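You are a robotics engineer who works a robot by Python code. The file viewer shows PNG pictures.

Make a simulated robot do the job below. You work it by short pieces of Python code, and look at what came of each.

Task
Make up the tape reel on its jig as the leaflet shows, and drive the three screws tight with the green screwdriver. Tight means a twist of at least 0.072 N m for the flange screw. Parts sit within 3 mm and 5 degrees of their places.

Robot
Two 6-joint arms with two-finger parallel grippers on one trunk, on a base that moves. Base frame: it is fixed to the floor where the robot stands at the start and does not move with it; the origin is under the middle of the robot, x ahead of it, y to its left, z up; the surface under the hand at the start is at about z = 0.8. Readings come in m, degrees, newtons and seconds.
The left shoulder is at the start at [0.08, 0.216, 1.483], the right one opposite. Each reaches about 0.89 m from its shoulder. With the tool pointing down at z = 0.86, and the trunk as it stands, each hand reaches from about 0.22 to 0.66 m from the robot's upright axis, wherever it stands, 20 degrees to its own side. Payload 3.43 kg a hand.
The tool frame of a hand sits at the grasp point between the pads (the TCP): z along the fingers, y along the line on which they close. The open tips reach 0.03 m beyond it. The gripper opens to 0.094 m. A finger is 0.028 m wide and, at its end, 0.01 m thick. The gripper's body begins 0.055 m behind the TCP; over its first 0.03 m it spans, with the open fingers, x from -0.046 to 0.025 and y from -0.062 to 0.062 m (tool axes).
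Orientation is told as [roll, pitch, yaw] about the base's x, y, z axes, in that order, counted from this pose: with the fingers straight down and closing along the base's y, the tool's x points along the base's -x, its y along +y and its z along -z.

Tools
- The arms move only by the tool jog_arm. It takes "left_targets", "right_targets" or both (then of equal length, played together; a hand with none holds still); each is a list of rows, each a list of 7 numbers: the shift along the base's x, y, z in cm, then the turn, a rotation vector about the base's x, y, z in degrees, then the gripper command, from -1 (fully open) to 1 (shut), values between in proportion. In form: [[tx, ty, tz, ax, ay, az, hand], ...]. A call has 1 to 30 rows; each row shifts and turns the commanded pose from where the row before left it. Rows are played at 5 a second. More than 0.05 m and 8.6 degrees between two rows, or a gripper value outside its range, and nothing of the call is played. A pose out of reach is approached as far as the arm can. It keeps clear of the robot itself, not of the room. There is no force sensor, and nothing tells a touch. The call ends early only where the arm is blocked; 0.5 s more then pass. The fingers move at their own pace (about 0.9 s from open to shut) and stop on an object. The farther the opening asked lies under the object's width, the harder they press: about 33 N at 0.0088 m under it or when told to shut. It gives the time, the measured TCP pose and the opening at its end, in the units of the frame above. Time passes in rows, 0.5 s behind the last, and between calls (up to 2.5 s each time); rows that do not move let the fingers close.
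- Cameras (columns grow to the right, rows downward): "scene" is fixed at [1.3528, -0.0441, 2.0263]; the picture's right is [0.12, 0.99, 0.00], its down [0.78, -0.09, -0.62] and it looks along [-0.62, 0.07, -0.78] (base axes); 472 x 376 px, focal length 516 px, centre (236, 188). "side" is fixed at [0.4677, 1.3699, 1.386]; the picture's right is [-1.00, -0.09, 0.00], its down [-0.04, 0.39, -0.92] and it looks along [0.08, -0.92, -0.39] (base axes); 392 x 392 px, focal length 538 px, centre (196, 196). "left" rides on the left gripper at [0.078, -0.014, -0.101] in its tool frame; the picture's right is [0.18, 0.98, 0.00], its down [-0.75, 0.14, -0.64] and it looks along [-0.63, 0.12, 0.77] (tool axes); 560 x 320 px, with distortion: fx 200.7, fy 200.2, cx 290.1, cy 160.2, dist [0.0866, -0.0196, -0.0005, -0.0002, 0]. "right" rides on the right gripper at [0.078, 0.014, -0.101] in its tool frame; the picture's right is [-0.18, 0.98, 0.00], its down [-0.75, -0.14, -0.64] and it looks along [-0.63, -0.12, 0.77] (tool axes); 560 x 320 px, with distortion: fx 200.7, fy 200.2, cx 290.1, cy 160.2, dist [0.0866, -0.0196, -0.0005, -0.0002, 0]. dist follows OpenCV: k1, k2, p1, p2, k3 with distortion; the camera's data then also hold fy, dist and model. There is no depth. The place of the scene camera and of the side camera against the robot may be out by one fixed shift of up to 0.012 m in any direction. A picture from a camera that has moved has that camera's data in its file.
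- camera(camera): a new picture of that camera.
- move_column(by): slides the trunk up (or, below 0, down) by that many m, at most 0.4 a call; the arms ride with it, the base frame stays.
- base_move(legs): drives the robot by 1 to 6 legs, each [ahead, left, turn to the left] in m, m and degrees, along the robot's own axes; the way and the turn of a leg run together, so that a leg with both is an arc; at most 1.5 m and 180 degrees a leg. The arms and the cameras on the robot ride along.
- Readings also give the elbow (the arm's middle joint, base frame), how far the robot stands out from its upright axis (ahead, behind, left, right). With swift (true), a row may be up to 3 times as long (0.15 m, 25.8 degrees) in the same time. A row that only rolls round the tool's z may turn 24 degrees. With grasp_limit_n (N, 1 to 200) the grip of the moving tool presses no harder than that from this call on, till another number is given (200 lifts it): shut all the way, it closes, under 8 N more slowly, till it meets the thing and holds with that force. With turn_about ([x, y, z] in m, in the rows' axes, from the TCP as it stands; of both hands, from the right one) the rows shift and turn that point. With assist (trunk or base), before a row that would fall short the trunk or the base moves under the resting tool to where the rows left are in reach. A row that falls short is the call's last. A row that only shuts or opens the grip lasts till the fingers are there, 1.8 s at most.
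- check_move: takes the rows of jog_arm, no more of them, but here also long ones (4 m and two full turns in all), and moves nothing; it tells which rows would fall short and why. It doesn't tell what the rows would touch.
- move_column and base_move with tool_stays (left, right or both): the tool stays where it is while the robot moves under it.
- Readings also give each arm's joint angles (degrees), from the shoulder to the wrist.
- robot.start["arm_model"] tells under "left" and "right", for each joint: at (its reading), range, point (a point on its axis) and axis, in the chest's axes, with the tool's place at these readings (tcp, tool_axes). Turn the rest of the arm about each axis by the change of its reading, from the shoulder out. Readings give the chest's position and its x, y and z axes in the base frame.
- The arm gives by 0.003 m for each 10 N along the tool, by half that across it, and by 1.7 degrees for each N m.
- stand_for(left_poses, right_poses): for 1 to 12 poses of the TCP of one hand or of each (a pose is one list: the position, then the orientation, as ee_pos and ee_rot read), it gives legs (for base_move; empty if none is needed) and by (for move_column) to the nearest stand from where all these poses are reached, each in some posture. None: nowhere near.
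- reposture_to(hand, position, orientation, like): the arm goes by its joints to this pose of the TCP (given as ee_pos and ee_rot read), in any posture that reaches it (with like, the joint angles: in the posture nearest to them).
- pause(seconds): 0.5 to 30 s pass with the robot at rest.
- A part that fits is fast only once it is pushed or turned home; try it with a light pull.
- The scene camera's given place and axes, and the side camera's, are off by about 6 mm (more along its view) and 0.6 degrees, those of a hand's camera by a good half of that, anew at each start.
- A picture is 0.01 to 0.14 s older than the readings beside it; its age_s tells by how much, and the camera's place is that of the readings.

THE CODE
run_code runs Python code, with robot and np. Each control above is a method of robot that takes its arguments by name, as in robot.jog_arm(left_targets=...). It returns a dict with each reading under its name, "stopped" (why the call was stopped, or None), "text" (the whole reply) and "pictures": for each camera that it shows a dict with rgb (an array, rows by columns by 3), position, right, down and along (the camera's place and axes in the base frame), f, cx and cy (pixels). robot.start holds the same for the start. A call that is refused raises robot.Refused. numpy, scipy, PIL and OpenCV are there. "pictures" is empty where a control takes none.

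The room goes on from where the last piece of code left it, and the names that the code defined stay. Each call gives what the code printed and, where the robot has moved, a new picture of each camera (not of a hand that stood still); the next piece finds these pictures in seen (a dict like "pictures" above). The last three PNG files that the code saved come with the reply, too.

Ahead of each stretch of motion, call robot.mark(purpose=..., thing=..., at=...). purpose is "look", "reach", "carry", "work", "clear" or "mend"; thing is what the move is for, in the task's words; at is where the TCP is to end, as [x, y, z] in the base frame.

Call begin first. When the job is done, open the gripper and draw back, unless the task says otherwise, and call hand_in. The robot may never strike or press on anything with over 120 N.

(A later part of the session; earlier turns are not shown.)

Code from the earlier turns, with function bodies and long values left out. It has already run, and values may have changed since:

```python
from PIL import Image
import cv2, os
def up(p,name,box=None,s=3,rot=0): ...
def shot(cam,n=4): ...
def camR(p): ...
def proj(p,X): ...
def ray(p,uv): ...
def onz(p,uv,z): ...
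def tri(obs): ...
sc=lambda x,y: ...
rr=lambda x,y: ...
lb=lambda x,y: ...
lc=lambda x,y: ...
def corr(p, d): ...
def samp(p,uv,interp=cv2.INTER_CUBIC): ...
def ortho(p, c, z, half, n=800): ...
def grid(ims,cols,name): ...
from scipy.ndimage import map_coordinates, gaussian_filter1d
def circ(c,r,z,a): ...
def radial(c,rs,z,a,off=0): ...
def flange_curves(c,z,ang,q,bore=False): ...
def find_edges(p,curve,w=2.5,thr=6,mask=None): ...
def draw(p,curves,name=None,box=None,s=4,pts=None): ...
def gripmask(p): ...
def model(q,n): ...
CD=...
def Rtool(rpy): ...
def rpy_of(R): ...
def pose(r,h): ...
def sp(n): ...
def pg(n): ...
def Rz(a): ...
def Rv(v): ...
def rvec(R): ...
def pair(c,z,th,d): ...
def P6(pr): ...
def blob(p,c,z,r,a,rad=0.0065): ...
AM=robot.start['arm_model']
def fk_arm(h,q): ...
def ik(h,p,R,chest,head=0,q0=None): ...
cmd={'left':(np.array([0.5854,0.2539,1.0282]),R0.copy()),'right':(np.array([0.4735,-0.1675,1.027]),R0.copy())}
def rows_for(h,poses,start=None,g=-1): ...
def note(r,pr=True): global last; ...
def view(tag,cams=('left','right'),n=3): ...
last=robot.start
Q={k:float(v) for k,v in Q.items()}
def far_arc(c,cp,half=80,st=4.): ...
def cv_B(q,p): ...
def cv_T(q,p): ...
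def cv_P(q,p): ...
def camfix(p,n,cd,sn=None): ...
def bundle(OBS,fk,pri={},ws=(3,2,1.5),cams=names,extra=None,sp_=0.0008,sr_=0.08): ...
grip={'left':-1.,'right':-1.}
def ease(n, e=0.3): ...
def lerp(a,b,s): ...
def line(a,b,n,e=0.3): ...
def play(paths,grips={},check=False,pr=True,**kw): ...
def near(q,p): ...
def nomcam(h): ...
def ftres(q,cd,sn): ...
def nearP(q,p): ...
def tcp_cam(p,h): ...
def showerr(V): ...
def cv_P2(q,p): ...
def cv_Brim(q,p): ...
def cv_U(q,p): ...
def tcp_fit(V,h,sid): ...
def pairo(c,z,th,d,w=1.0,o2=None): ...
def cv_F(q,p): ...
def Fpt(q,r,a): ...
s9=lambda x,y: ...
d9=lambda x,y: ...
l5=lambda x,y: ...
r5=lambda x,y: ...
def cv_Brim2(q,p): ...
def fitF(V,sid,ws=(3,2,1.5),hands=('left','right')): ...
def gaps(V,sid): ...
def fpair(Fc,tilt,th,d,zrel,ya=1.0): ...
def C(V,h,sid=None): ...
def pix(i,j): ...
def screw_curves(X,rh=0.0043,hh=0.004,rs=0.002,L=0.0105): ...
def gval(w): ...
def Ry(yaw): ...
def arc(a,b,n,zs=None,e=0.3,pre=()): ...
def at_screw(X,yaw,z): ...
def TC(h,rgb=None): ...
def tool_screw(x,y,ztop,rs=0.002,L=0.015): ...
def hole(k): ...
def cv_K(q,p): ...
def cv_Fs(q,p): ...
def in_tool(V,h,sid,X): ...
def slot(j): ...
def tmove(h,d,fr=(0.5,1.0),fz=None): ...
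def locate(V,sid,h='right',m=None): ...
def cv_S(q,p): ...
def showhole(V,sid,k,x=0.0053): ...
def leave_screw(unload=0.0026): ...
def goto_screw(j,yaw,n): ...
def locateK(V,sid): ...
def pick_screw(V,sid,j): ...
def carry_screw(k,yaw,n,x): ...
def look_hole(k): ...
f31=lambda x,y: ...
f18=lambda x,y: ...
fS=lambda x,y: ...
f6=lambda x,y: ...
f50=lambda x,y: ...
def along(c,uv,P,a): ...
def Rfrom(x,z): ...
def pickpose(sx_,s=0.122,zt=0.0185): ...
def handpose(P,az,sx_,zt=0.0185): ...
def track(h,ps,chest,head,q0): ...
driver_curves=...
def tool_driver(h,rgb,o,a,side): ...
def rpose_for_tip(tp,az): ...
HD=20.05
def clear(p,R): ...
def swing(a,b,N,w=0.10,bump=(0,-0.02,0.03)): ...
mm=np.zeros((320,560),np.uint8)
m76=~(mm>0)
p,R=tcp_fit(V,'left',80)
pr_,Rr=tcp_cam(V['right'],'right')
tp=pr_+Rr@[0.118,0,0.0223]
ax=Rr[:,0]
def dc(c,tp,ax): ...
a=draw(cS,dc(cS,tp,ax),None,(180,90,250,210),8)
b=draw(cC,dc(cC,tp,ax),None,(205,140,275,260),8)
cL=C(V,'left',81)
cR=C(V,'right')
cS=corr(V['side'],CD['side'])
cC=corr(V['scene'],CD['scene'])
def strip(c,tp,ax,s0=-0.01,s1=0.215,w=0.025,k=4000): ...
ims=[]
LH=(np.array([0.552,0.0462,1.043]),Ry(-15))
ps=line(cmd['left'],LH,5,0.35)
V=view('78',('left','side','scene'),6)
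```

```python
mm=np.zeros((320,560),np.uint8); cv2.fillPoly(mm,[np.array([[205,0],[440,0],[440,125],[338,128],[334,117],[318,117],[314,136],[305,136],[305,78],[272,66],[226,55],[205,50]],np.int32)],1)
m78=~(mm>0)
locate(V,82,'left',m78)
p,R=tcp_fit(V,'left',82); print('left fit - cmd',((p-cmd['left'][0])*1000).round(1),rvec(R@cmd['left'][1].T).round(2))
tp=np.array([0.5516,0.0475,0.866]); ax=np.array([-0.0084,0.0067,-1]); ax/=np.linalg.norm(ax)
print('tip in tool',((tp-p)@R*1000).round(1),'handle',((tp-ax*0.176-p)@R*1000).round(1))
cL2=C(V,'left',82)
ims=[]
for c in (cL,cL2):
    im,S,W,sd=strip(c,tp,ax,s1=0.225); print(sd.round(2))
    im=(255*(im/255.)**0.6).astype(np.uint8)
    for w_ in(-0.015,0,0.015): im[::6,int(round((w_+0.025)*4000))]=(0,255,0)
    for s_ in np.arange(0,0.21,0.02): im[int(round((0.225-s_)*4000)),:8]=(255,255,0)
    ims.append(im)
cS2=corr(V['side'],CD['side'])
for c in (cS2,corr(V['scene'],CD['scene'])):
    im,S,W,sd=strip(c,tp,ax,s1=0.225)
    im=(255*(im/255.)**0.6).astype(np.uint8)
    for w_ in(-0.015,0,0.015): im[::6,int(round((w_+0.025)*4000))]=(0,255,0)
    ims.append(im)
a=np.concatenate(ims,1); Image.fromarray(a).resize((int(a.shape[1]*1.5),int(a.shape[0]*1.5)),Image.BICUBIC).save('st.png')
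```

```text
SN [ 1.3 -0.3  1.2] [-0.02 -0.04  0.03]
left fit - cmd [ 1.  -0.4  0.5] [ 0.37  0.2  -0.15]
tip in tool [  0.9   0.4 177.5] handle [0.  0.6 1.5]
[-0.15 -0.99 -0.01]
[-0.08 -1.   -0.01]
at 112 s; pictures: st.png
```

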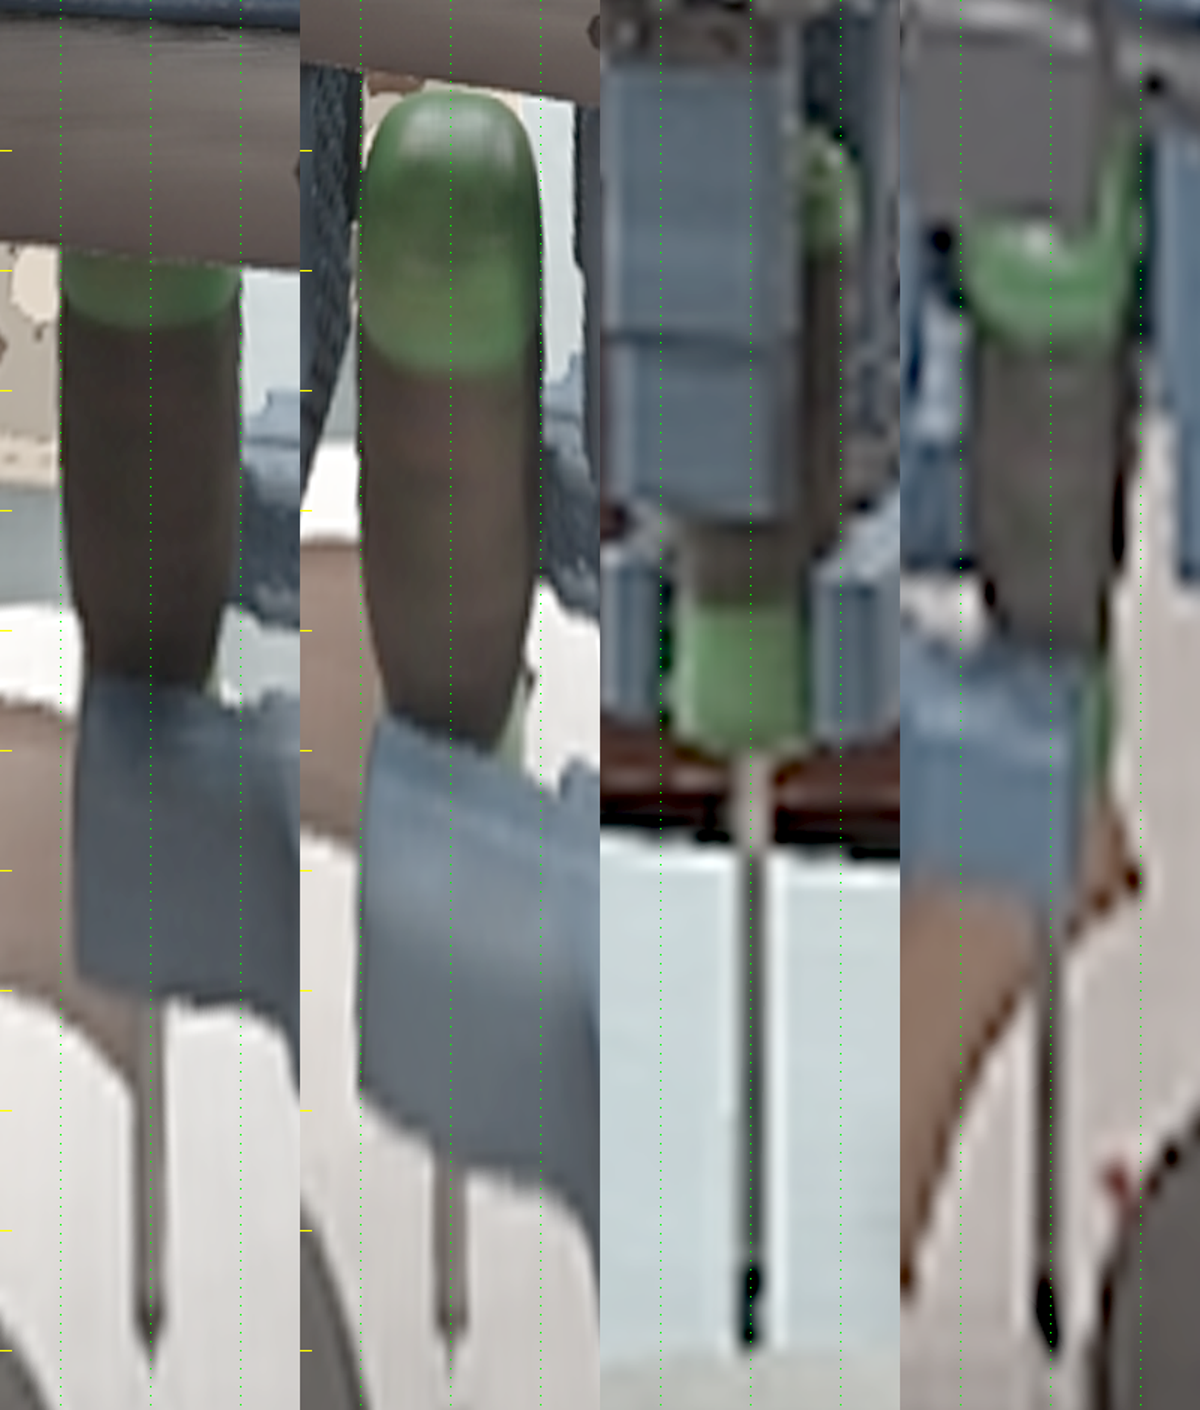

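```python
r=play({'left':[cmd['left']]},{'left':1.0},grasp_limit_n=200)
V=view('79',('left','right'),6); V79=V; showerr(V)
up(V['left'],'l.png',(190,20,410,220),5)
def rpark(cam,az,th):
    u=np.array([np.cos(np.radians(az)),np.sin(np.radians(az)),0]); t=np.radians(th)
    z=np.cos(t)*u-np.sin(t)*np.array([0,0,1]); x=-np.sin(t)*u-np.cos(t)*np.array([0,0,1])
    R=np.stack([x,np.cross(z,x),z],1); return (np.array(cam)-R@[0.078,0.014,-0.101],R)
for cam,az,th in [((0.59,-0.10,0.90),75,30),((0.587,-0.085,0.90),75,33),((0.587,-0.085,0.90),70,36),((0.587,-0.085,0.905),75,40)]:
    p,R=rpark(cam,az,th); c=TC('right')
    print(cam,az,th,p.round(3),[proj(c,(np.r_[hole(k)[:2],0.836]-p)@R).round(0).tolist() for k in range(3)])
print([ (j['range']) for j in robot.start['arm_model']['right']['joints']] if 'joints' in robot.start['arm_model']['right'] else robot.start['arm_model']['right'])
```

```text
t 112.8 stopped None chest [0.0859, 0.0842, 1.4928] base [0.0837, 0.0827, 20.1]
left [0.5524 0.045  1.0444] [0.3, 0.2, -14.4] open 0.0306 err mm [ 0.4 -1.2  1.4] [0.3 0.1 0.6] [-49.9, 31.7, 0.0, 72.9, -0.2, -104.9, 15.5]
right [0.5471 0.0239 0.986 ] [85.3, -89.7, -10.6] open 0.0271 err mm [ 1.2 -1.7  0. ] [ 0.1  0.3 -0.3] [37.3, -8.2, 0.0, 78.3, 89.3, -91.8, -109.6]
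 cam in tool left [  78.7  -14.6 -100. ] vs cmd [  77.5  -17.  -101.6]
 cam in tool right [  77.7   15.5 -100.4] vs cmd [  77.6   14.9 -101.7]
left tcp from cam - cmd [-0.5 -1.7 -0.1] [0.31 0.31 0.46]
right tcp from cam - cmd [ 0.4 -0.5  0.3] [-0.11  0.24 -0.49]
(0.59, -0.1, 0.9) 75 30 [0.636 0.019 0.917] [[381.0, 40.0], [523.0, -14.0], [435.0, -27.0]]
(0.587, -0.085, 0.9) 75 33 [0.633 0.034 0.91 ] [[377.0, 51.0], [527.0, -7.0], [433.0, -23.0]]
(0.587, -0.085, 0.9) 70 36 [0.644 0.03  0.904] [[401.0, 57.0], [572.0, -9.0], [463.0, -21.0]]
(0.587, -0.085, 0.905) 75 40 [0.634 0.035 0.9  ] [[376.0, 77.0], [515.0, 26.0], [425.0, 10.0]]
{'at': [-6.98, 8.91, 0.0, 106.47, 0.0, -115.16, 6.97], 'range': [[-107.0, 107.0], [-66.0, 124.0], [0.0, 0.0], [2.0, 147.0], [-164.0, 164.0], [-115.0, 115.0], [-172.0, 172.0]], 'point': [[0.0796, -0.2157, 0.1021], [0.0796, -0.2157, 0.0002], [0.0964, -0.2136, -0.1072], [0.1717, -0.2044, -0.3521], [0.2786, -0.1913, -0.3419], [0.4723, -0.1676, -0.2493], [0.4725, -0.1675, -0.3193]], 'axis': [[0.0002, 0.0, -1.0], [0.1216, -0.9926, 0.0], [0.0, 0.0, 0.0], [0.1216, -0.9926, 0.0], [0.8967, 0.1098, 0.4288], [0.1215, -0.9926, 0.0001], [0.0039, 0.0004, -1.0]], 'slides': [False, False, False, False, False, False, False], 'tcp': [0.4731, -0.1675, -0.4543], 'tool_axes': [[-1.0, -0.0001, -0.0039], [-0.0001, 1.0, 0.0004], [0.0039, 0.0004, -1.0]]}
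at 113 s; pictures: scene, right, left, side, l.png
```

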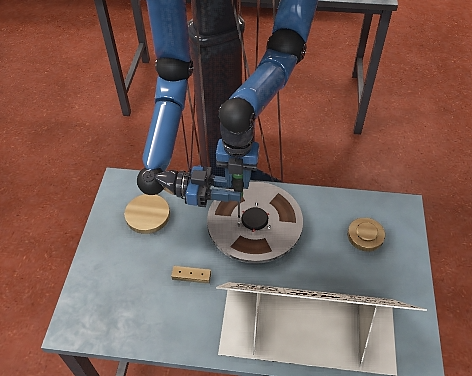

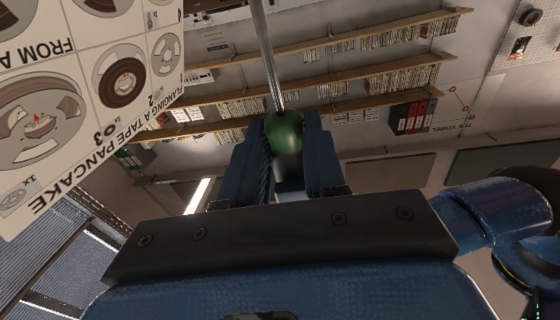

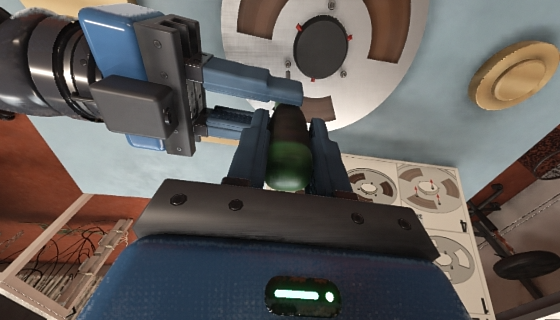

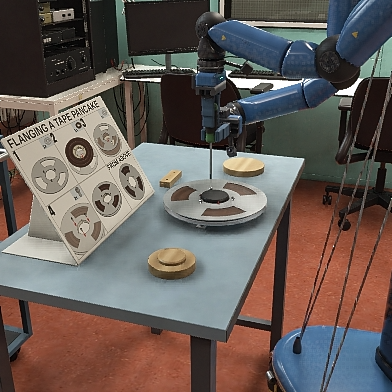

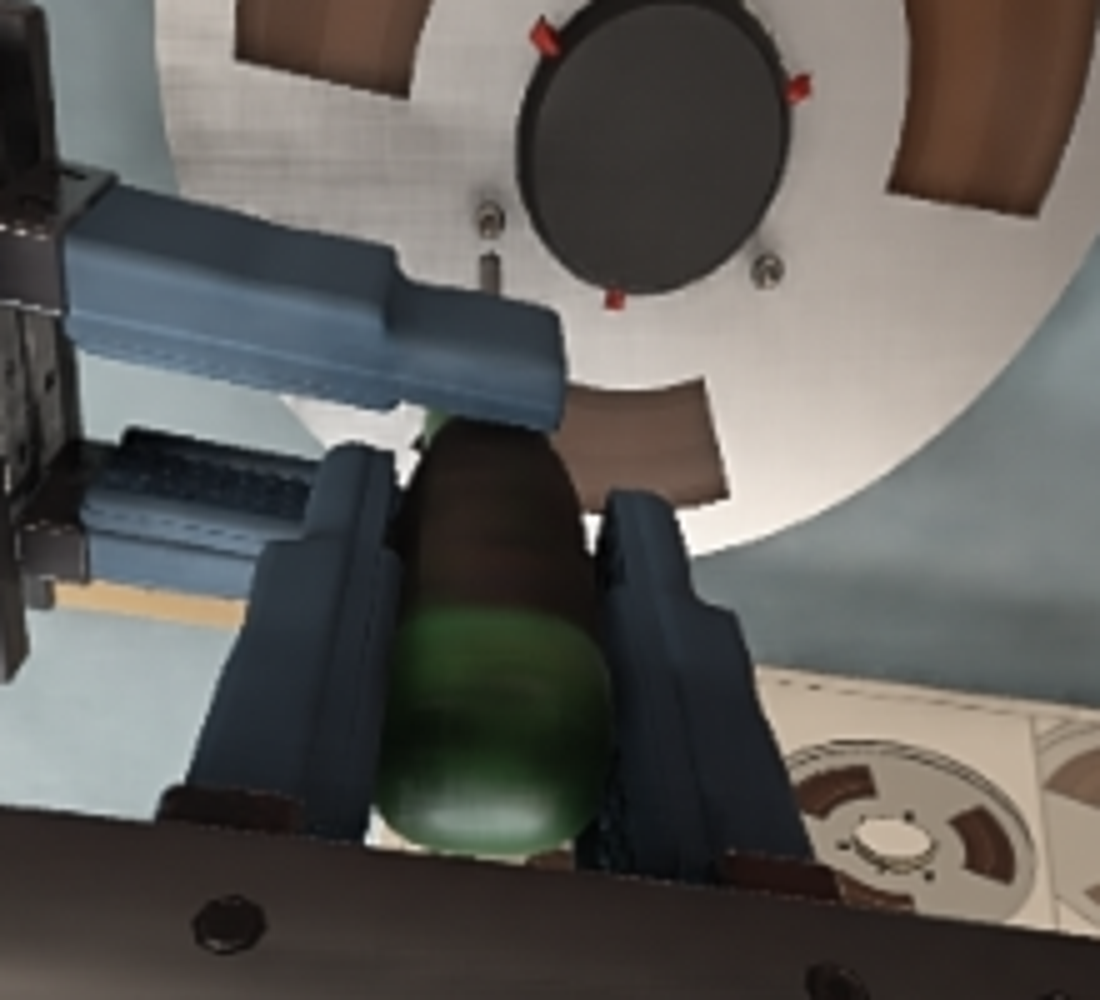

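```python
chest=np.array(last['chest position']); qR=np.array(last['right_joint angles']); print(HD)
def body_pts():
    P=[]
    for y in(-0.035,0.035):
        for z in(0.03,0,-0.03,-0.055):
            for x in(-0.014,0.014): P.append([x,y,z])
    for z in(-0.055,-0.085,-0.11):
        for x in(-0.046,0.025):
            for y in(-0.062,0,0.062): P.append([x,y,z])
    for z in(-0.135,-0.17,-0.205,-0.24):
        for a in np.radians(np.arange(0,360,45)): P.append([0.045*np.cos(a),0.045*np.sin(a),z])
    P+= [[-0.075,0,-0.07],[-0.075,0,-0.11],[0.1,0.014,-0.1],[0.1,0.014,-0.125],[0.09,0.014,-0.08]]
    return np.array(P)
BP=body_pts()
def lrad(z):  # radius swept by left hand about the driver axis (tip in screw)
    return np.where(z<0.935,0.003,np.where(z<0.98,0.017,np.where(z<1.06,0.04,np.where(z<1.085,0.08,0.115))))
for cam,az,th in [((0.595,-0.11,0.905),80,42),((0.595,-0.11,0.905),90,40),((0.595,-0.11,0.905),85,42),((0.595,-0.11,0.905),95,38),((0.6,-0.13,0.905),95,36),((0.6,-0.13,0.905),85,38),((0.59,-0.095,0.905),80,44),((0.595,-0.11,0.91),75,45)]:
    p,R=rpark(cam,az,th); c=TC('right'); X=p+BP@R.T
    cl=min((np.linalg.norm(X[:,:2]-hole(k)[:2],axis=1)-lrad(X[:,2])).min() for k in range(3))
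    print(cam,az,th,p.round(3),[proj(c,(np.r_[hole(k)[:2],0.836]-p)@R).round(0).tolist() for k in range(3)],'clr',cl.round(3),'minz',X[:,2].min().round(3),ik('right',p,R,chest,HD,qR))
```

```text
20.05
(0.595, -0.11, 0.905) 80 42 [0.631 0.013 0.895] [[363.0, 97.0], [468.0, 64.0], [402.0, 53.0]] clr 0.017 minz 0.865 (array([ 27.2,   5.2,   0. ,  72.6,  49. , -79.8, -97.2]), np.True_)
(0.595, -0.11, 0.905) 90 40 [0.609 0.018 0.9  ] [[324.0, 98.0], [409.0, 75.0], [357.0, 59.0]] clr 0.019 minz 0.87 (array([  27.4,    6.1,    0. ,   71.3,   49.5,  -87.5, -104.3]), np.True_)
(0.595, -0.11, 0.905) 85 42 [0.62  0.016 0.895] [[343.0, 102.0], [436.0, 75.0], [378.0, 61.0]] clr 0.019 minz 0.865 (array([  27. ,    5.6,   -0. ,   72.2,   48.4,  -83.3, -100.4]), np.True_)
(0.595, -0.11, 0.905) 95 38 [0.598 0.018 0.904] [[304.0, 94.0], [385.0, 74.0], [336.0, 56.0]] clr 0.006 minz 0.875 (array([  27.8,    6.7,   -0. ,   70.3,   50.3,  -91.9, -108. ]), np.True_)
(0.6, -0.13, 0.905) 95 36 [ 0.603 -0.002  0.909] [[307.0, 90.0], [381.0, 72.0], [337.0, 58.0]] clr 0.021 minz 0.88 (array([  31.3,    8.5,    0. ,   67.9,   51.2,  -94.6, -110.6]), np.True_)
(0.6, -0.13, 0.905) 85 38 [ 0.625 -0.004  0.904] [[345.0, 90.0], [433.0, 65.0], [380.0, 54.0]] clr 0.041 minz 0.875 (array([  31.2,    7.2,    0. ,   69.7,   51.7,  -86.7, -104. ]), np.True_)
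(0.59, -0.095, 0.905) 80 44 [0.626 0.027 0.891] [[359.0, 102.0], [470.0, 67.0], [398.0, 52.0]] clr -0.002 minz 0.86 (array([ 24.2,   4.1,   0. ,  74.1,  47.1, -77.7, -94.6]), np.True_)
(0.595, -0.11, 0.91) 75 45 [0.641 0.009 0.894] [[384.0, 99.0], [503.0, 59.0], [426.0, 49.0]] clr 0.014 minz 0.863 (array([ 26.3,   4.6,   0. ,  74.5,  46. , -76.2, -91.6]), np.True_)
at 113 s; pictures: none, as the robot has not moved
```

```python
RH=(cmd['right'][0].copy(),cmd['right'][1].copy())
PARK=rpark((0.597,-0.12,0.904),85,39)
def bez(P,s):
    P=[np.array(p,float) for p in P]
    while len(P)>1: P=[a*(1-s)+b*s for a,b in zip(P[:-1],P[1:])]
    return P[0]
def sm(x): x=np.clip(x,0,1); return x*x*(3-2*x)
def park_path(N,rev=False):
    u=RH[1][:,2]; out=[]
    for s in ease(N,0.25):
        if rev: s=1-s
        p=bez([RH[0],RH[0]-0.07*u,PARK[0]+[-0.03,-0.04,0.04],PARK[0]],s)
        out.append((p,lerp(RH,PARK,np.clip((s-0.1)/0.9,0,1))[1]))
    return out
pr_=park_path(10)
Ldown=(LH[0]+[0,0,-0.018],LH[1])
pl_=[lerp(LH,Ldown,sm((i-3)/6)) for i in range(10)]
FP=np.array([[x,y,z] for x in(-0.014,0.014) for y in(-0.033,-0.022,0.022,0.033) for z in np.linspace(0.03,-0.05,9)])
for (p,R),(pl,_) in zip(pr_,pl_):
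    X=np.concatenate([p+FP@R.T,p+BP@R.T]); dz=pl[2]-1.015
    print(p.round(3),'clr',(np.linalg.norm(X[:,:2]-pl[:2],axis=1)-lrad(X[:,2]-dz)).min().round(3),'minz',X[:,2].min().round(3))
print(track('right',pr_,chest,HD,qR)[::3])
play({'right':pr_,'left':pl_},check=True)
```

```text
[0.545 0.02  0.986] clr 0.005 minz 0.886
[0.543 0.006 0.985] clr 0.006 minz 0.885
[ 0.545 -0.01   0.979] clr 0.012 minz 0.89
[ 0.553 -0.021  0.97 ] clr 0.016 minz 0.892
[ 0.566 -0.025  0.958] clr 0.018 minz 0.893
[ 0.581 -0.023  0.945] clr 0.028 minz 0.892
[ 0.597 -0.016  0.929] clr 0.026 minz 0.889
[ 0.611 -0.006  0.914] clr 0.029 minz 0.885
[0.62  0.003 0.904] clr 0.034 minz 0.875
[0.622 0.006 0.901] clr 0.032 minz 0.871
[(array([  38.7,   -8.2,    0. ,   78.2,   88.7,  -93.4, -110. ]), np.True_), (array([  44.5,   -4.9,   -0. ,   80. ,   75.5,  -98.6, -108. ]), np.True_), (array([  37. ,    2.1,    0. ,   75.5,   59.9,  -91.8, -105.9]), np.True_), (array([  29.5,    6.4,   -0. ,   70.7,   51. ,  -85.3, -102.8]), np.True_)]
every row is in reach {'right_targets': (np.float64(2.35), np.float64(5.96)), 'left_targets': (np.float64(0.43), np.float64(0.0))}
at 113 s; pictures: scene, side
```

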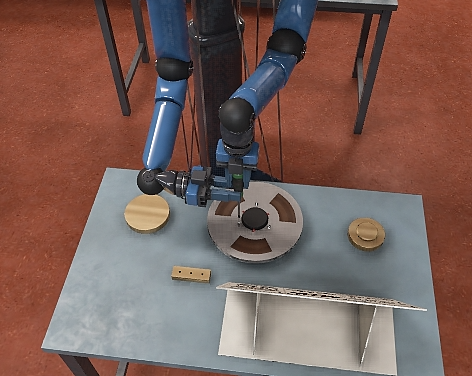

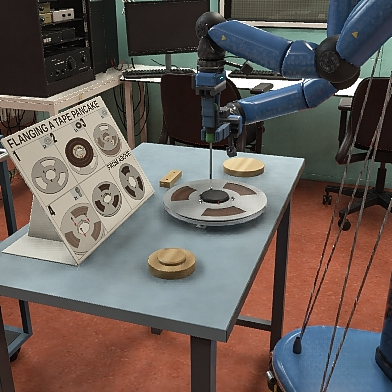

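```python
robot.mark(purpose='clear',thing='green screwdriver',at=[float(v) for v in PARK[0]])
r=play({'right':[RH]+pr_,'left':[LH]+pl_},{'right':gval(0.046),'left':1.0})
V=view('80',('left','right'),8); V80=V; showerr(V)
up(V['left'],'l.png',(190,0,430,200),5); up(V['right'],'r.png',(260,0,500,160),6)
```

```text
t 116.7 stopped None chest [0.086, 0.0842, 1.4928] base [0.0837, 0.0827, 20.1]
left [0.552  0.0429 1.0259] [0.4, 0.1, -15.3] open 0.0304 err mm [ 0.  -3.3  0.9] [ 0.4 -0.  -0.3] [-50.1, 31.4, 0.0, 70.3, -0.3, -101.9, 15.0]
right [0.6229 0.0067 0.9035] [0.1, -51.1, 84.8] open 0.0465 err mm [0.8 0.8 2.4] [ 0.1  0.1 -0.1] [29.0, 6.6, 0.0, 70.8, 51.1, -85.2, -102.3]
 cam in tool left [  78.8  -13.3 -100.4] vs cmd [  77.8  -16.8 -101.3]
 cam in tool right [  77.5   15.3 -100.8] vs cmd [  75.2   14.8 -101.5]
left tcp from cam - cmd [-0.6 -2.1 -0.3] [ 0.4   0.26 -0.17]
right tcp from cam - cmd [-0.4  1.7  2.5] [-0.04  0.05  0.03]
at 117 s; pictures: scene, right, left, side, l.png, r.png
```

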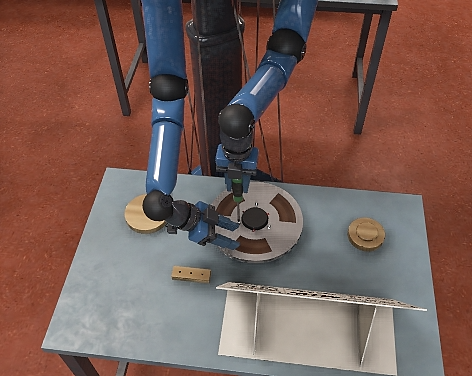

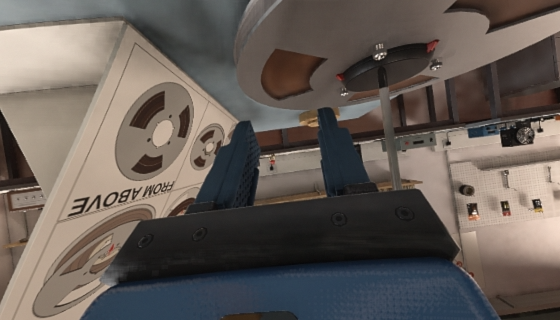

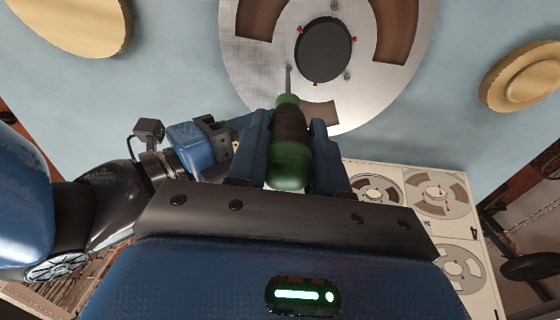

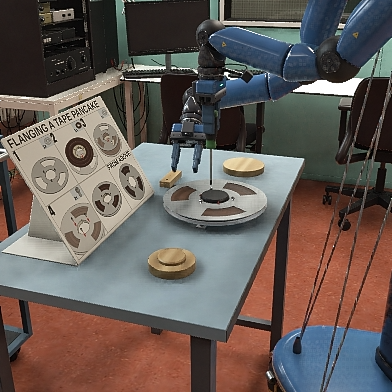

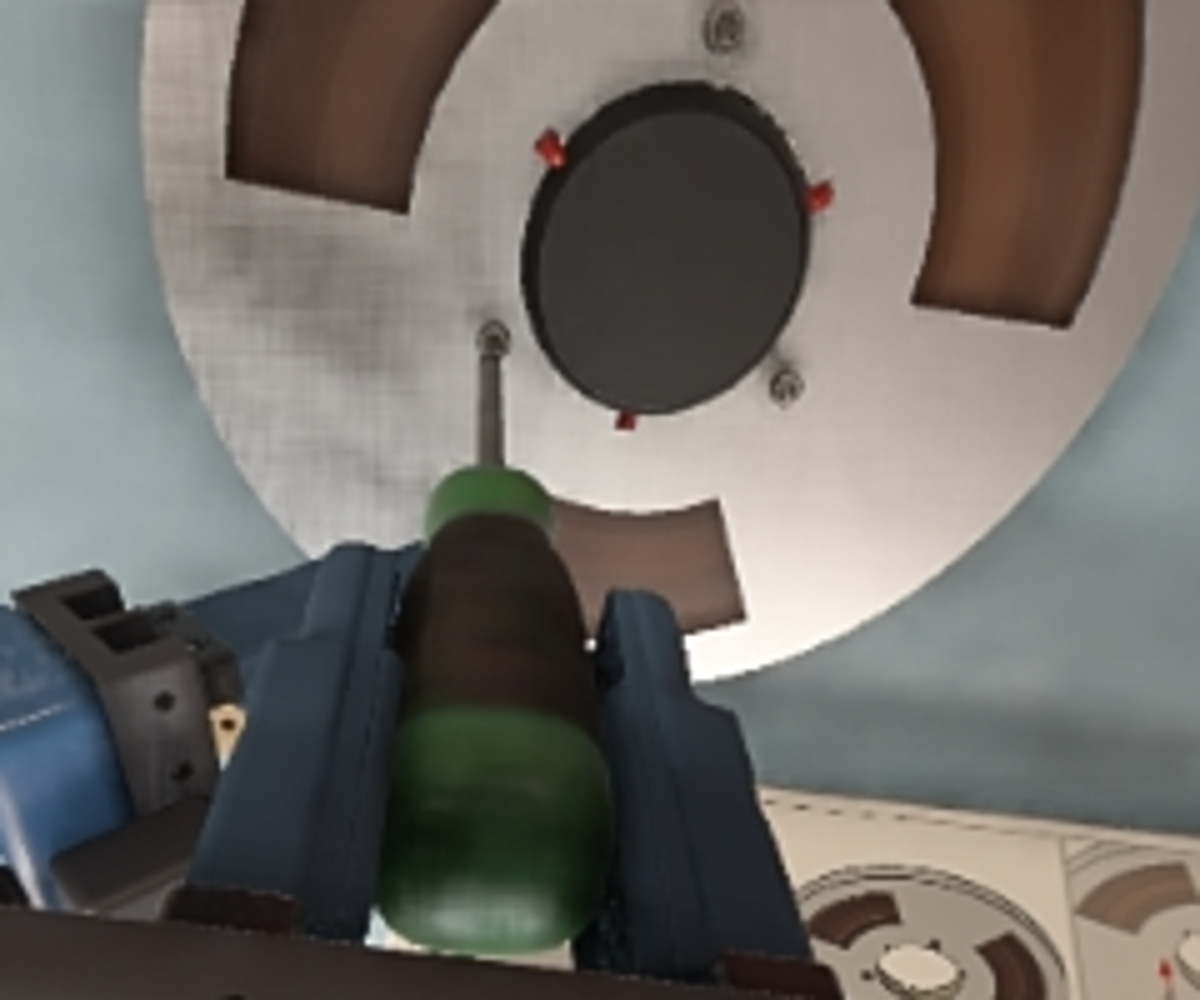

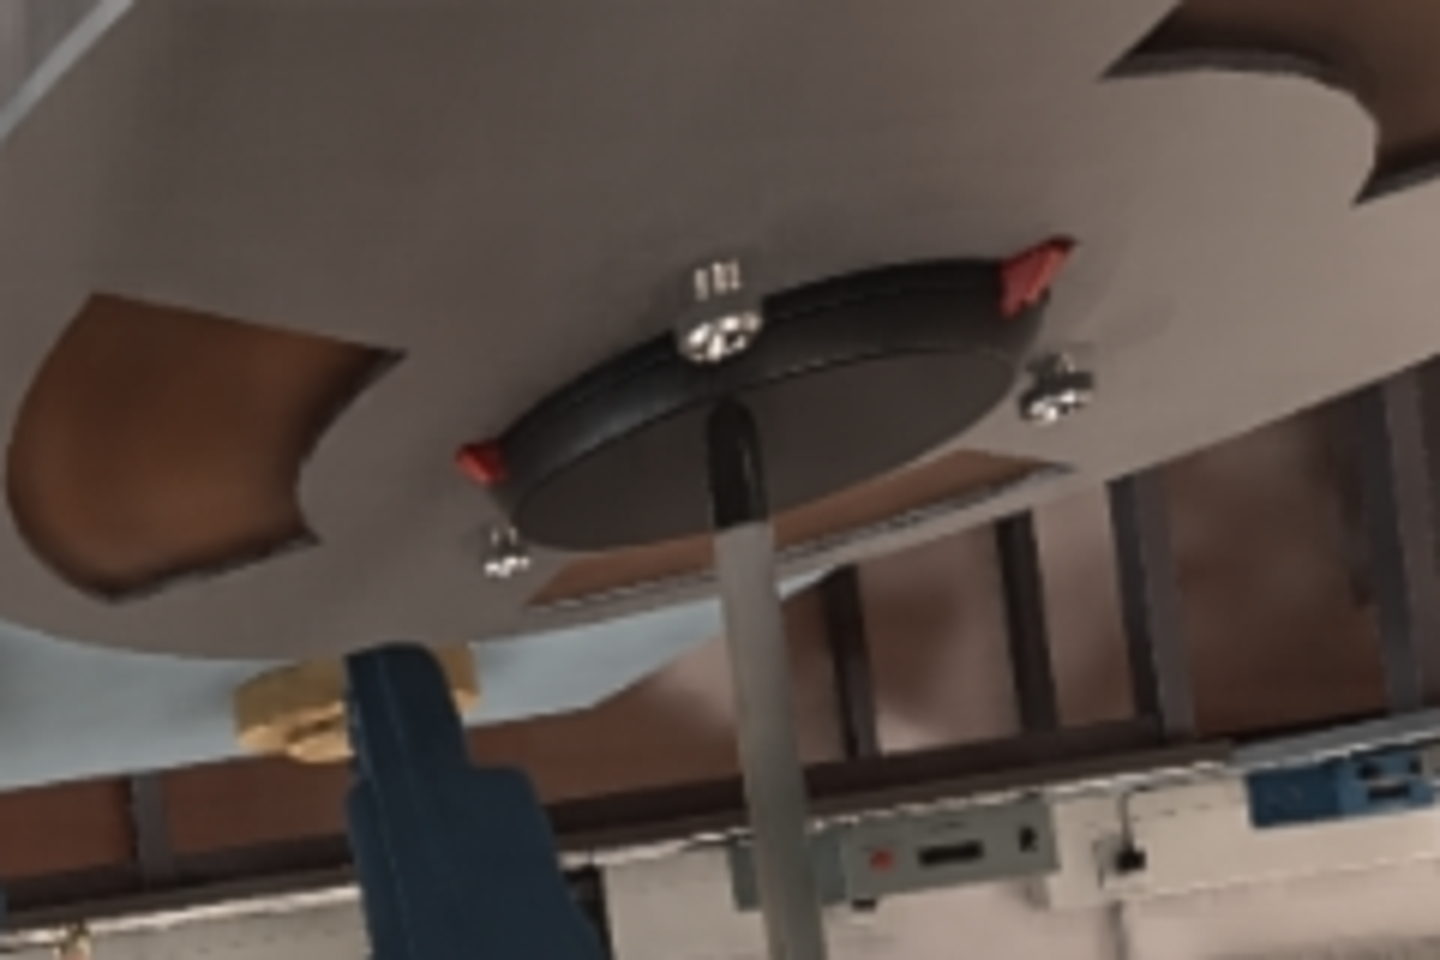

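```python
mm=np.zeros((320,560),np.uint8); cv2.fillPoly(mm,[np.array([[205,0],[559,0],[559,60],[440,100],[395,112],[372,110],[340,104],[312,104],[300,116],[255,116],[225,110],[205,60]],np.int32)],1); mm[40:130,374:394]=0
MR=~(mm>0)
mm=np.zeros((320,560),np.uint8); cv2.fillPoly(mm,[np.array([[150,0],[480,0],[480,140],[334,138],[328,114],[308,114],[304,92],[272,88],[270,104],[245,106],[150,106]],np.int32)],1); mm[55:100,280:296]=0
ML=~(mm>0)
locate(V,83,'right',MR); locate(V,83,'right',MR); locate(V,83,'left',ML)
cR=C(V,'right',83); cL=C(V,'left',83)
p,R=tcp_fit(V,'left',83); print('left fit - cmd',((p-cmd['left'][0])*1000).round(1),rvec(R@cmd['left'][1].T).round(2))
draw(cR,cv_Fs(Q,cR),'r.png',(220,0,560,140),4.5)
def elev(c,k,z0=0.828,z1=0.862,w=0.012,kk=25000,gam=0.7,grid_=True):
    h=np.r_[hole(k)[:2],0]; v=h-c['position']; v[2]=0; v/=np.linalg.norm(v); sd=np.array([v[1],-v[0],0])
    Z=np.arange(z1,z0,-1/kk); W=np.arange(-w,w,1/kk)
    X=h+Z[:,None,None]*np.array([0,0,1.])+sd*W[None,:,None]
    uv=proj(c,X).astype(np.float32)-0.5
    im=cv2.remap(c['rgb'],uv[...,0],uv[...,1],cv2.INTER_CUBIC); im=(255*(im/255.)**gam).astype(np.uint8)
    if grid_:
        im[::8,int(round(w*kk))]=(0,255,0)
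        for dz in np.arange(0,0.03,0.002):
            y=int(round((z1-0.8324-dz)*kk))
            if 0<=y<len(Z): im[y,:(25 if round(dz*1000)%10==0 else 10)]=(255,255,0); im[y,-10:]=(255,255,0)
    return im,sd
Image.fromarray(np.concatenate([elev(cR,k)[0] for k in(1,2,0)],1)).save('e.png'); print(elev(cR,2)[1])
```

```text
SN [ 0.6  0.3 -0.9] [-0.05  0.03 -0.03]
SN [ 0.6  0.3 -0.9] [-0.05  0.03 -0.03]
SN [1.3 0.1 0.6] [-0.01 -0.03  0.03]
left fit - cmd [ 0.7 -1.9  0.4] [ 0.39  0.22 -0.14]
[0.9669 0.2553 0.    ]
at 117 s; pictures: r.png, e.png
```

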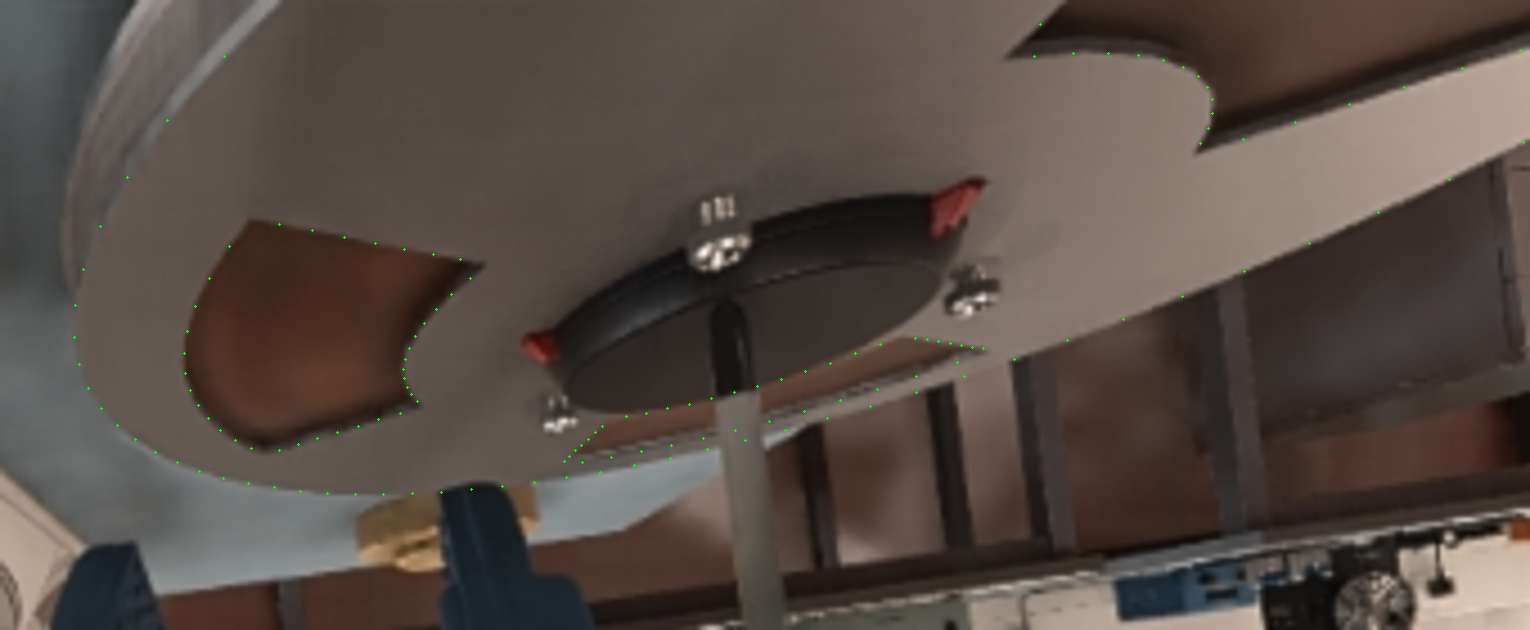

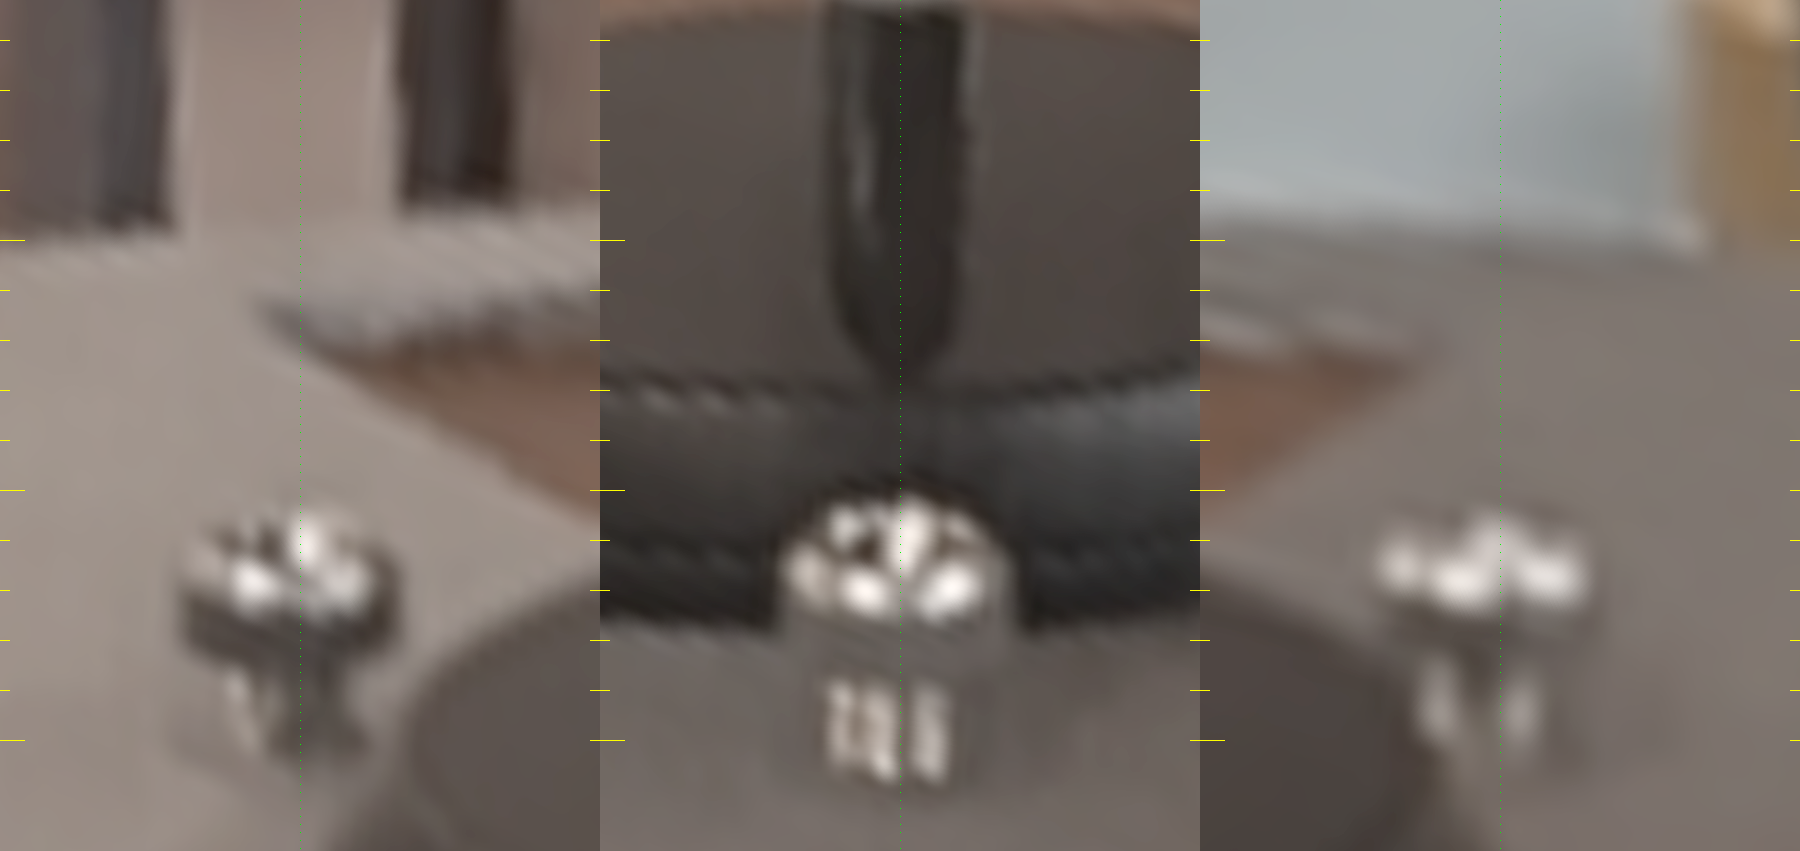

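```python
def shaft_centres(c,tp,ax,ss,w=0.007):
    v=tp-c['position']; sd=np.cross(ax,v); sd/=np.linalg.norm(sd); W=np.arange(-w,w,0.00005); out=[]
    for s in ss:
        X=tp-ax*(s+np.linspace(-0.002,0.002,9))[:,None,None]+sd*W[None,:,None]
        uv=proj(c,X).astype(np.float32)-0.5; pr=cv2.remap(c['rgb'].astype(np.float32),uv[...,0],uv[...,1],cv2.INTER_CUBIC).mean(0)
        g=np.linalg.norm(gaussian_filter1d(pr,4,axis=0,order=1),axis=1); n=len(W)//2
        a=W[20+np.argmax(g[20:n-10])]; b=W[n+10+np.argmax(g[n+10:-20])]
        out.append((s,(a+b)/2,b-a))
    return np.array(out),sd
tp0=np.r_[hole(2)[:2],0.8468]; dn=np.array([0,0,-1.])
for c,ss in((cL,np.arange(0.015,0.07,0.008)),(cR,np.arange(0.006,0.085,0.006))):
    o,sd=shaft_centres(c,tp0,dn,ss); print(sd.round(3)); print((o*1000).round(2).T)
a,sd=elev(cL,2,z0=0.81,z1=0.9,kk=10000); print(sd); Image.fromarray(a).save('e.png')
print(hole(2))
```

```text
[-0.05  -0.999 -0.   ]
[[15.   23.   31.   39.   47.   55.   63.  ]
 [ 1.7   1.6   1.67  1.62  1.62  1.55  1.6 ]
 [ 5.7   5.7   5.55  5.85  5.75  5.9   5.8 ]]
[0.967 0.255 0.   ]
[[ 6.   12.   18.   24.   30.   36.   42.   48.   54.   60.   66.   72.   78.   84.  ]
 [-0.25 -0.3  -0.23 -0.15 -0.2   0.47 -0.   -0.2   0.57 -0.15 -0.28 -0.23 -0.28 -1.08]
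 [ 5.5   5.6   6.35  6.2   6.1   4.75  6.3   6.4  10.65 11.7   6.05  5.95  5.75  3.15]]
[-0.0505 -0.9987  0.    ]
[0.5517 0.0471 0.8324]
at 117 s; pictures: e.png
```

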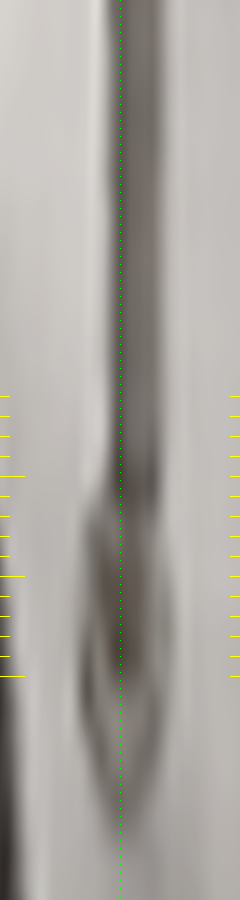

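```python
tipW=np.array([0.5519,0.04544,0.8468])
TIP=in_tool(V,'left',83,tipW); print('tip in left tool',(TIP*1000).round(2), 'axis', (tcp_fit(V,'left',83)[1].T@dn).round(4))
qL=np.array(last['left_joint angles']); print(qL, AM['left']['range'])
for k in range(3):
    p=np.r_[hole(k)[:2],1.015]
    print(k,[ (yaw,ik('left',p,Ry(yaw),chest,HD,qL+np.array([0,0,0,0,0,0,yaw+15]))) for yaw in(-15,60)])
print(last['text'])
```

```text
tip in left tool [  0.11  -0.11 178.56] axis [-0.0055 -0.0056  1.    ]
[ -50.1   31.4    0.    70.3   -0.3 -101.9   15. ] [[-107.0, 107.0], [-66.0, 124.0], [0.0, 0.0], [2.0, 147.0], [-164.0, 164.0], [-115.0, 115.0], [-172.0, 172.0]]
0 [(-15, (array([ -41.1,   27.7,    0. ,   74.5,    0. , -102.2,    6. ]), np.True_)), (60, (array([ -41.1,   27.6,    0. ,   74.5,    0. , -102.2,   81. ]), np.True_))]
1 [(-15, (array([ -47.4,   17.1,    0. ,   90.7,    0. , -107.9,   12.4]), np.True_)), (60, (array([ -47.4,   17.1,   -0. ,   90.8,    0. , -107.9,   87.4]), np.True_))]
2 [(-15, (array([ -49.9,   30.7,    0. ,   69.5,    0. , -100.2,   14.9]), np.True_)), (60, (array([ -49.9,   30.7,    0. ,   69.5,    0. , -100.2,   89.9]), np.True_))]
time: 116.7
left_ee_pos: [0.552, 0.0429, 1.0259]
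left_ee_rot: [0.4, 0.1, -15.3]
left_opening: 0.0304
left_joint angles: [-50.1, 31.4, 0.0, 70.3, -0.3, -101.9, 15.0]
left_elbow: [0.2769, 0.2015, 1.2014]
right_ee_pos: [0.6229, 0.0067, 0.9035]
right_ee_rot: [0.1, -51.1, 84.8]
right_opening: 0.0465
right_joint angles: [29.0, 6.6, 0.0, 70.8, 51.1, -85.2, -102.3]
right_elbow: [0.3119, -0.1044, 1.1369]
left joints allow a turn about the tool's z of: [180.0, -150.0]
right joints allow a turn about the tool's z of: [270.0, -70.0]
trunk travel left (down, up): [-0.825, 0.015]
robot x, y, heading: [0.0837, 0.0827, 20.1]
stands out: [0.523, 0.387, 0.382, 0.465]
chest position: [0.086, 0.0842, 1.4928]
chest axes: [[0.9405, 0.3397, -0.0002], [-0.3397, 0.9405, 0.0002], [0.0003, -0.0001, 1.0]]
at 117 s; pictures: none, as the robot has not moved
```

```python
cR0=cR; E0=V80['right']['rgb'].copy()
def meas(tag,k,n=6,show=True,name='e.png',sid=[100]):
    import io,contextlib
    with contextlib.redirect_stdout(io.StringIO()):
        V=view(tag,('left','right'),n); sid[0]+=1; s=sid[0]; V['sid']=s
        locate(V,s,'left',ML); locate(V,s,'left',ML); locate(V,s,'right',MR)
    p,R=tcp_fit(V,'left',s); t=p+R@TIP; V['tip']=t; V['fit']=(p,R)
    print(tag,'left fit-cmd',((p-cmd['left'][0])*1000).round(1),rvec(R@cmd['left'][1].T).round(2),'| tip-hole',((t-hole(k))*1000).round(2),'| cam yaw err',rvec(tcp_cam(V['left'],'left')[1]@cmd['left'][1].T).round(2)[2])
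    c=C(V,'right',s); V['cR']=c
    if show:
        im=elev(c,k,z1=0.852,w=0.008)[0]; HIST.setdefault(k,[]).append(im); Image.fromarray(np.concatenate(HIST[k][-4:],1)).save(name)
    return V
HIST={2:[elev(cR0,2,z1=0.852,w=0.008)[0]]}
p0=cmd['left'][0].copy(); d=np.array([-0.0002,0.0014,0])
robot.mark(purpose='work',thing='flange screw',at=[0.5518,0.0476,1.0145])
r=play({'left':[(p0+d*a+[0,0,-z],Ry(-15)) for a,z in((0.8,0.0015),(1,0.0045),(1,0.0075),(1,0.0095),(1,0.0105))]})
V=meas('81',2)
```

```text
t 117.9 stopped None chest [0.0856, 0.083, 1.4928] base [0.0837, 0.0827, 20.1]
left [0.5527 0.0461 1.0168] [0.1, 0.3, -15.2] open 0.0304 err mm [ 0.9 -1.5  2.3] [ 0.2  0.3 -0.2] [-49.9, 31.0, 0.0, 69.3, -0.1, -100.5, 14.8]
right [0.6228 0.0066 0.9036] [0.1, -51.1, 84.8] open 0.0465 err mm [0.7 0.7 2.5] [ 0.1  0.1 -0.1] [29.0, 6.6, 0.0, 70.8, 51.1, -85.2, -102.3]
81 left fit-cmd [ 0.3 -1.5  2.4] [ 0.17  0.16 -0.16] | tip-hole [-0.18 -0.49  5.91] | cam yaw err -0.25
at 118 s; pictures: scene, left, side, e.png
```

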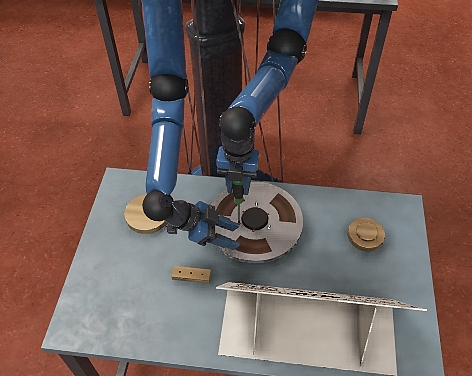

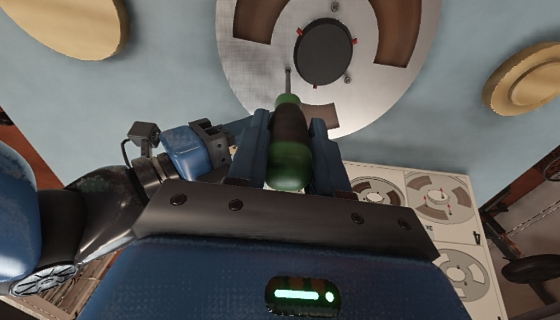

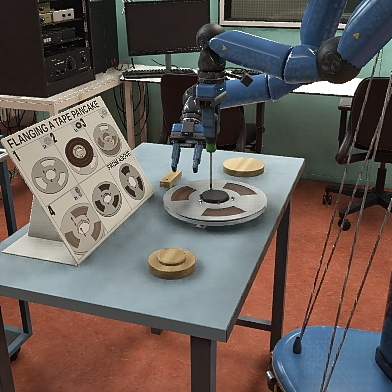

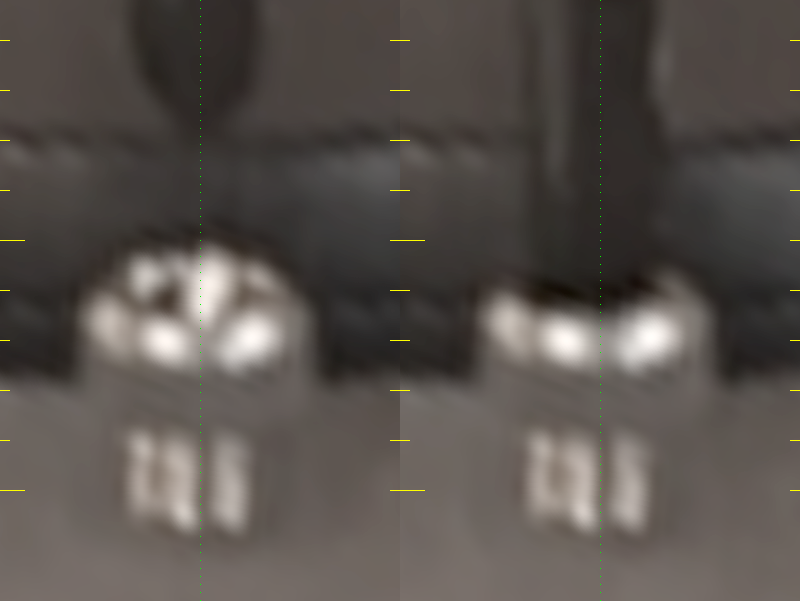

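```python
YAW=-15.0
def roll(p,y0,steps): return [(np.array(p,float),Ry(y)) for y in y0+np.cumsum(steps)]
p1=cmd['left'][0]+[0,0.0005,-0.0015]
st=-np.array([7,16,22,23,23,23,23,22,12,4.])
r=play({'left':roll(p1,YAW,st)}); YAW+=st.sum(); print(YAW)
V=meas('82',2)
```

```text
t 120.2 stopped None chest [0.0856, 0.0829, 1.4928] base [0.0837, 0.0827, 20.1]
left [0.5517 0.0478 1.016 ] [0.3, 0.1, 170.0] open 0.0304 err mm [-0.1 -0.3  3. ] [-0.3 -0.  -0. ] [-49.6, 30.5, 0.0, 69.9, 0.3, -100.2, -160.2]
right [0.6228 0.0066 0.9036] [0.2, -51.2, 84.9] open 0.0465 err mm [0.7 0.7 2.5] [0.2 0.1 0.1] [29.0, 6.6, 0.0, 70.8, 51.1, -85.2, -102.3]
-190.0
82 left fit-cmd [-1.   0.   2.5] [-0.28 -0.2   0.04] | tip-hole [-0.16  0.26  4.52] | cam yaw err 0.02
at 120 s; pictures: scene, left, side, e.png
```

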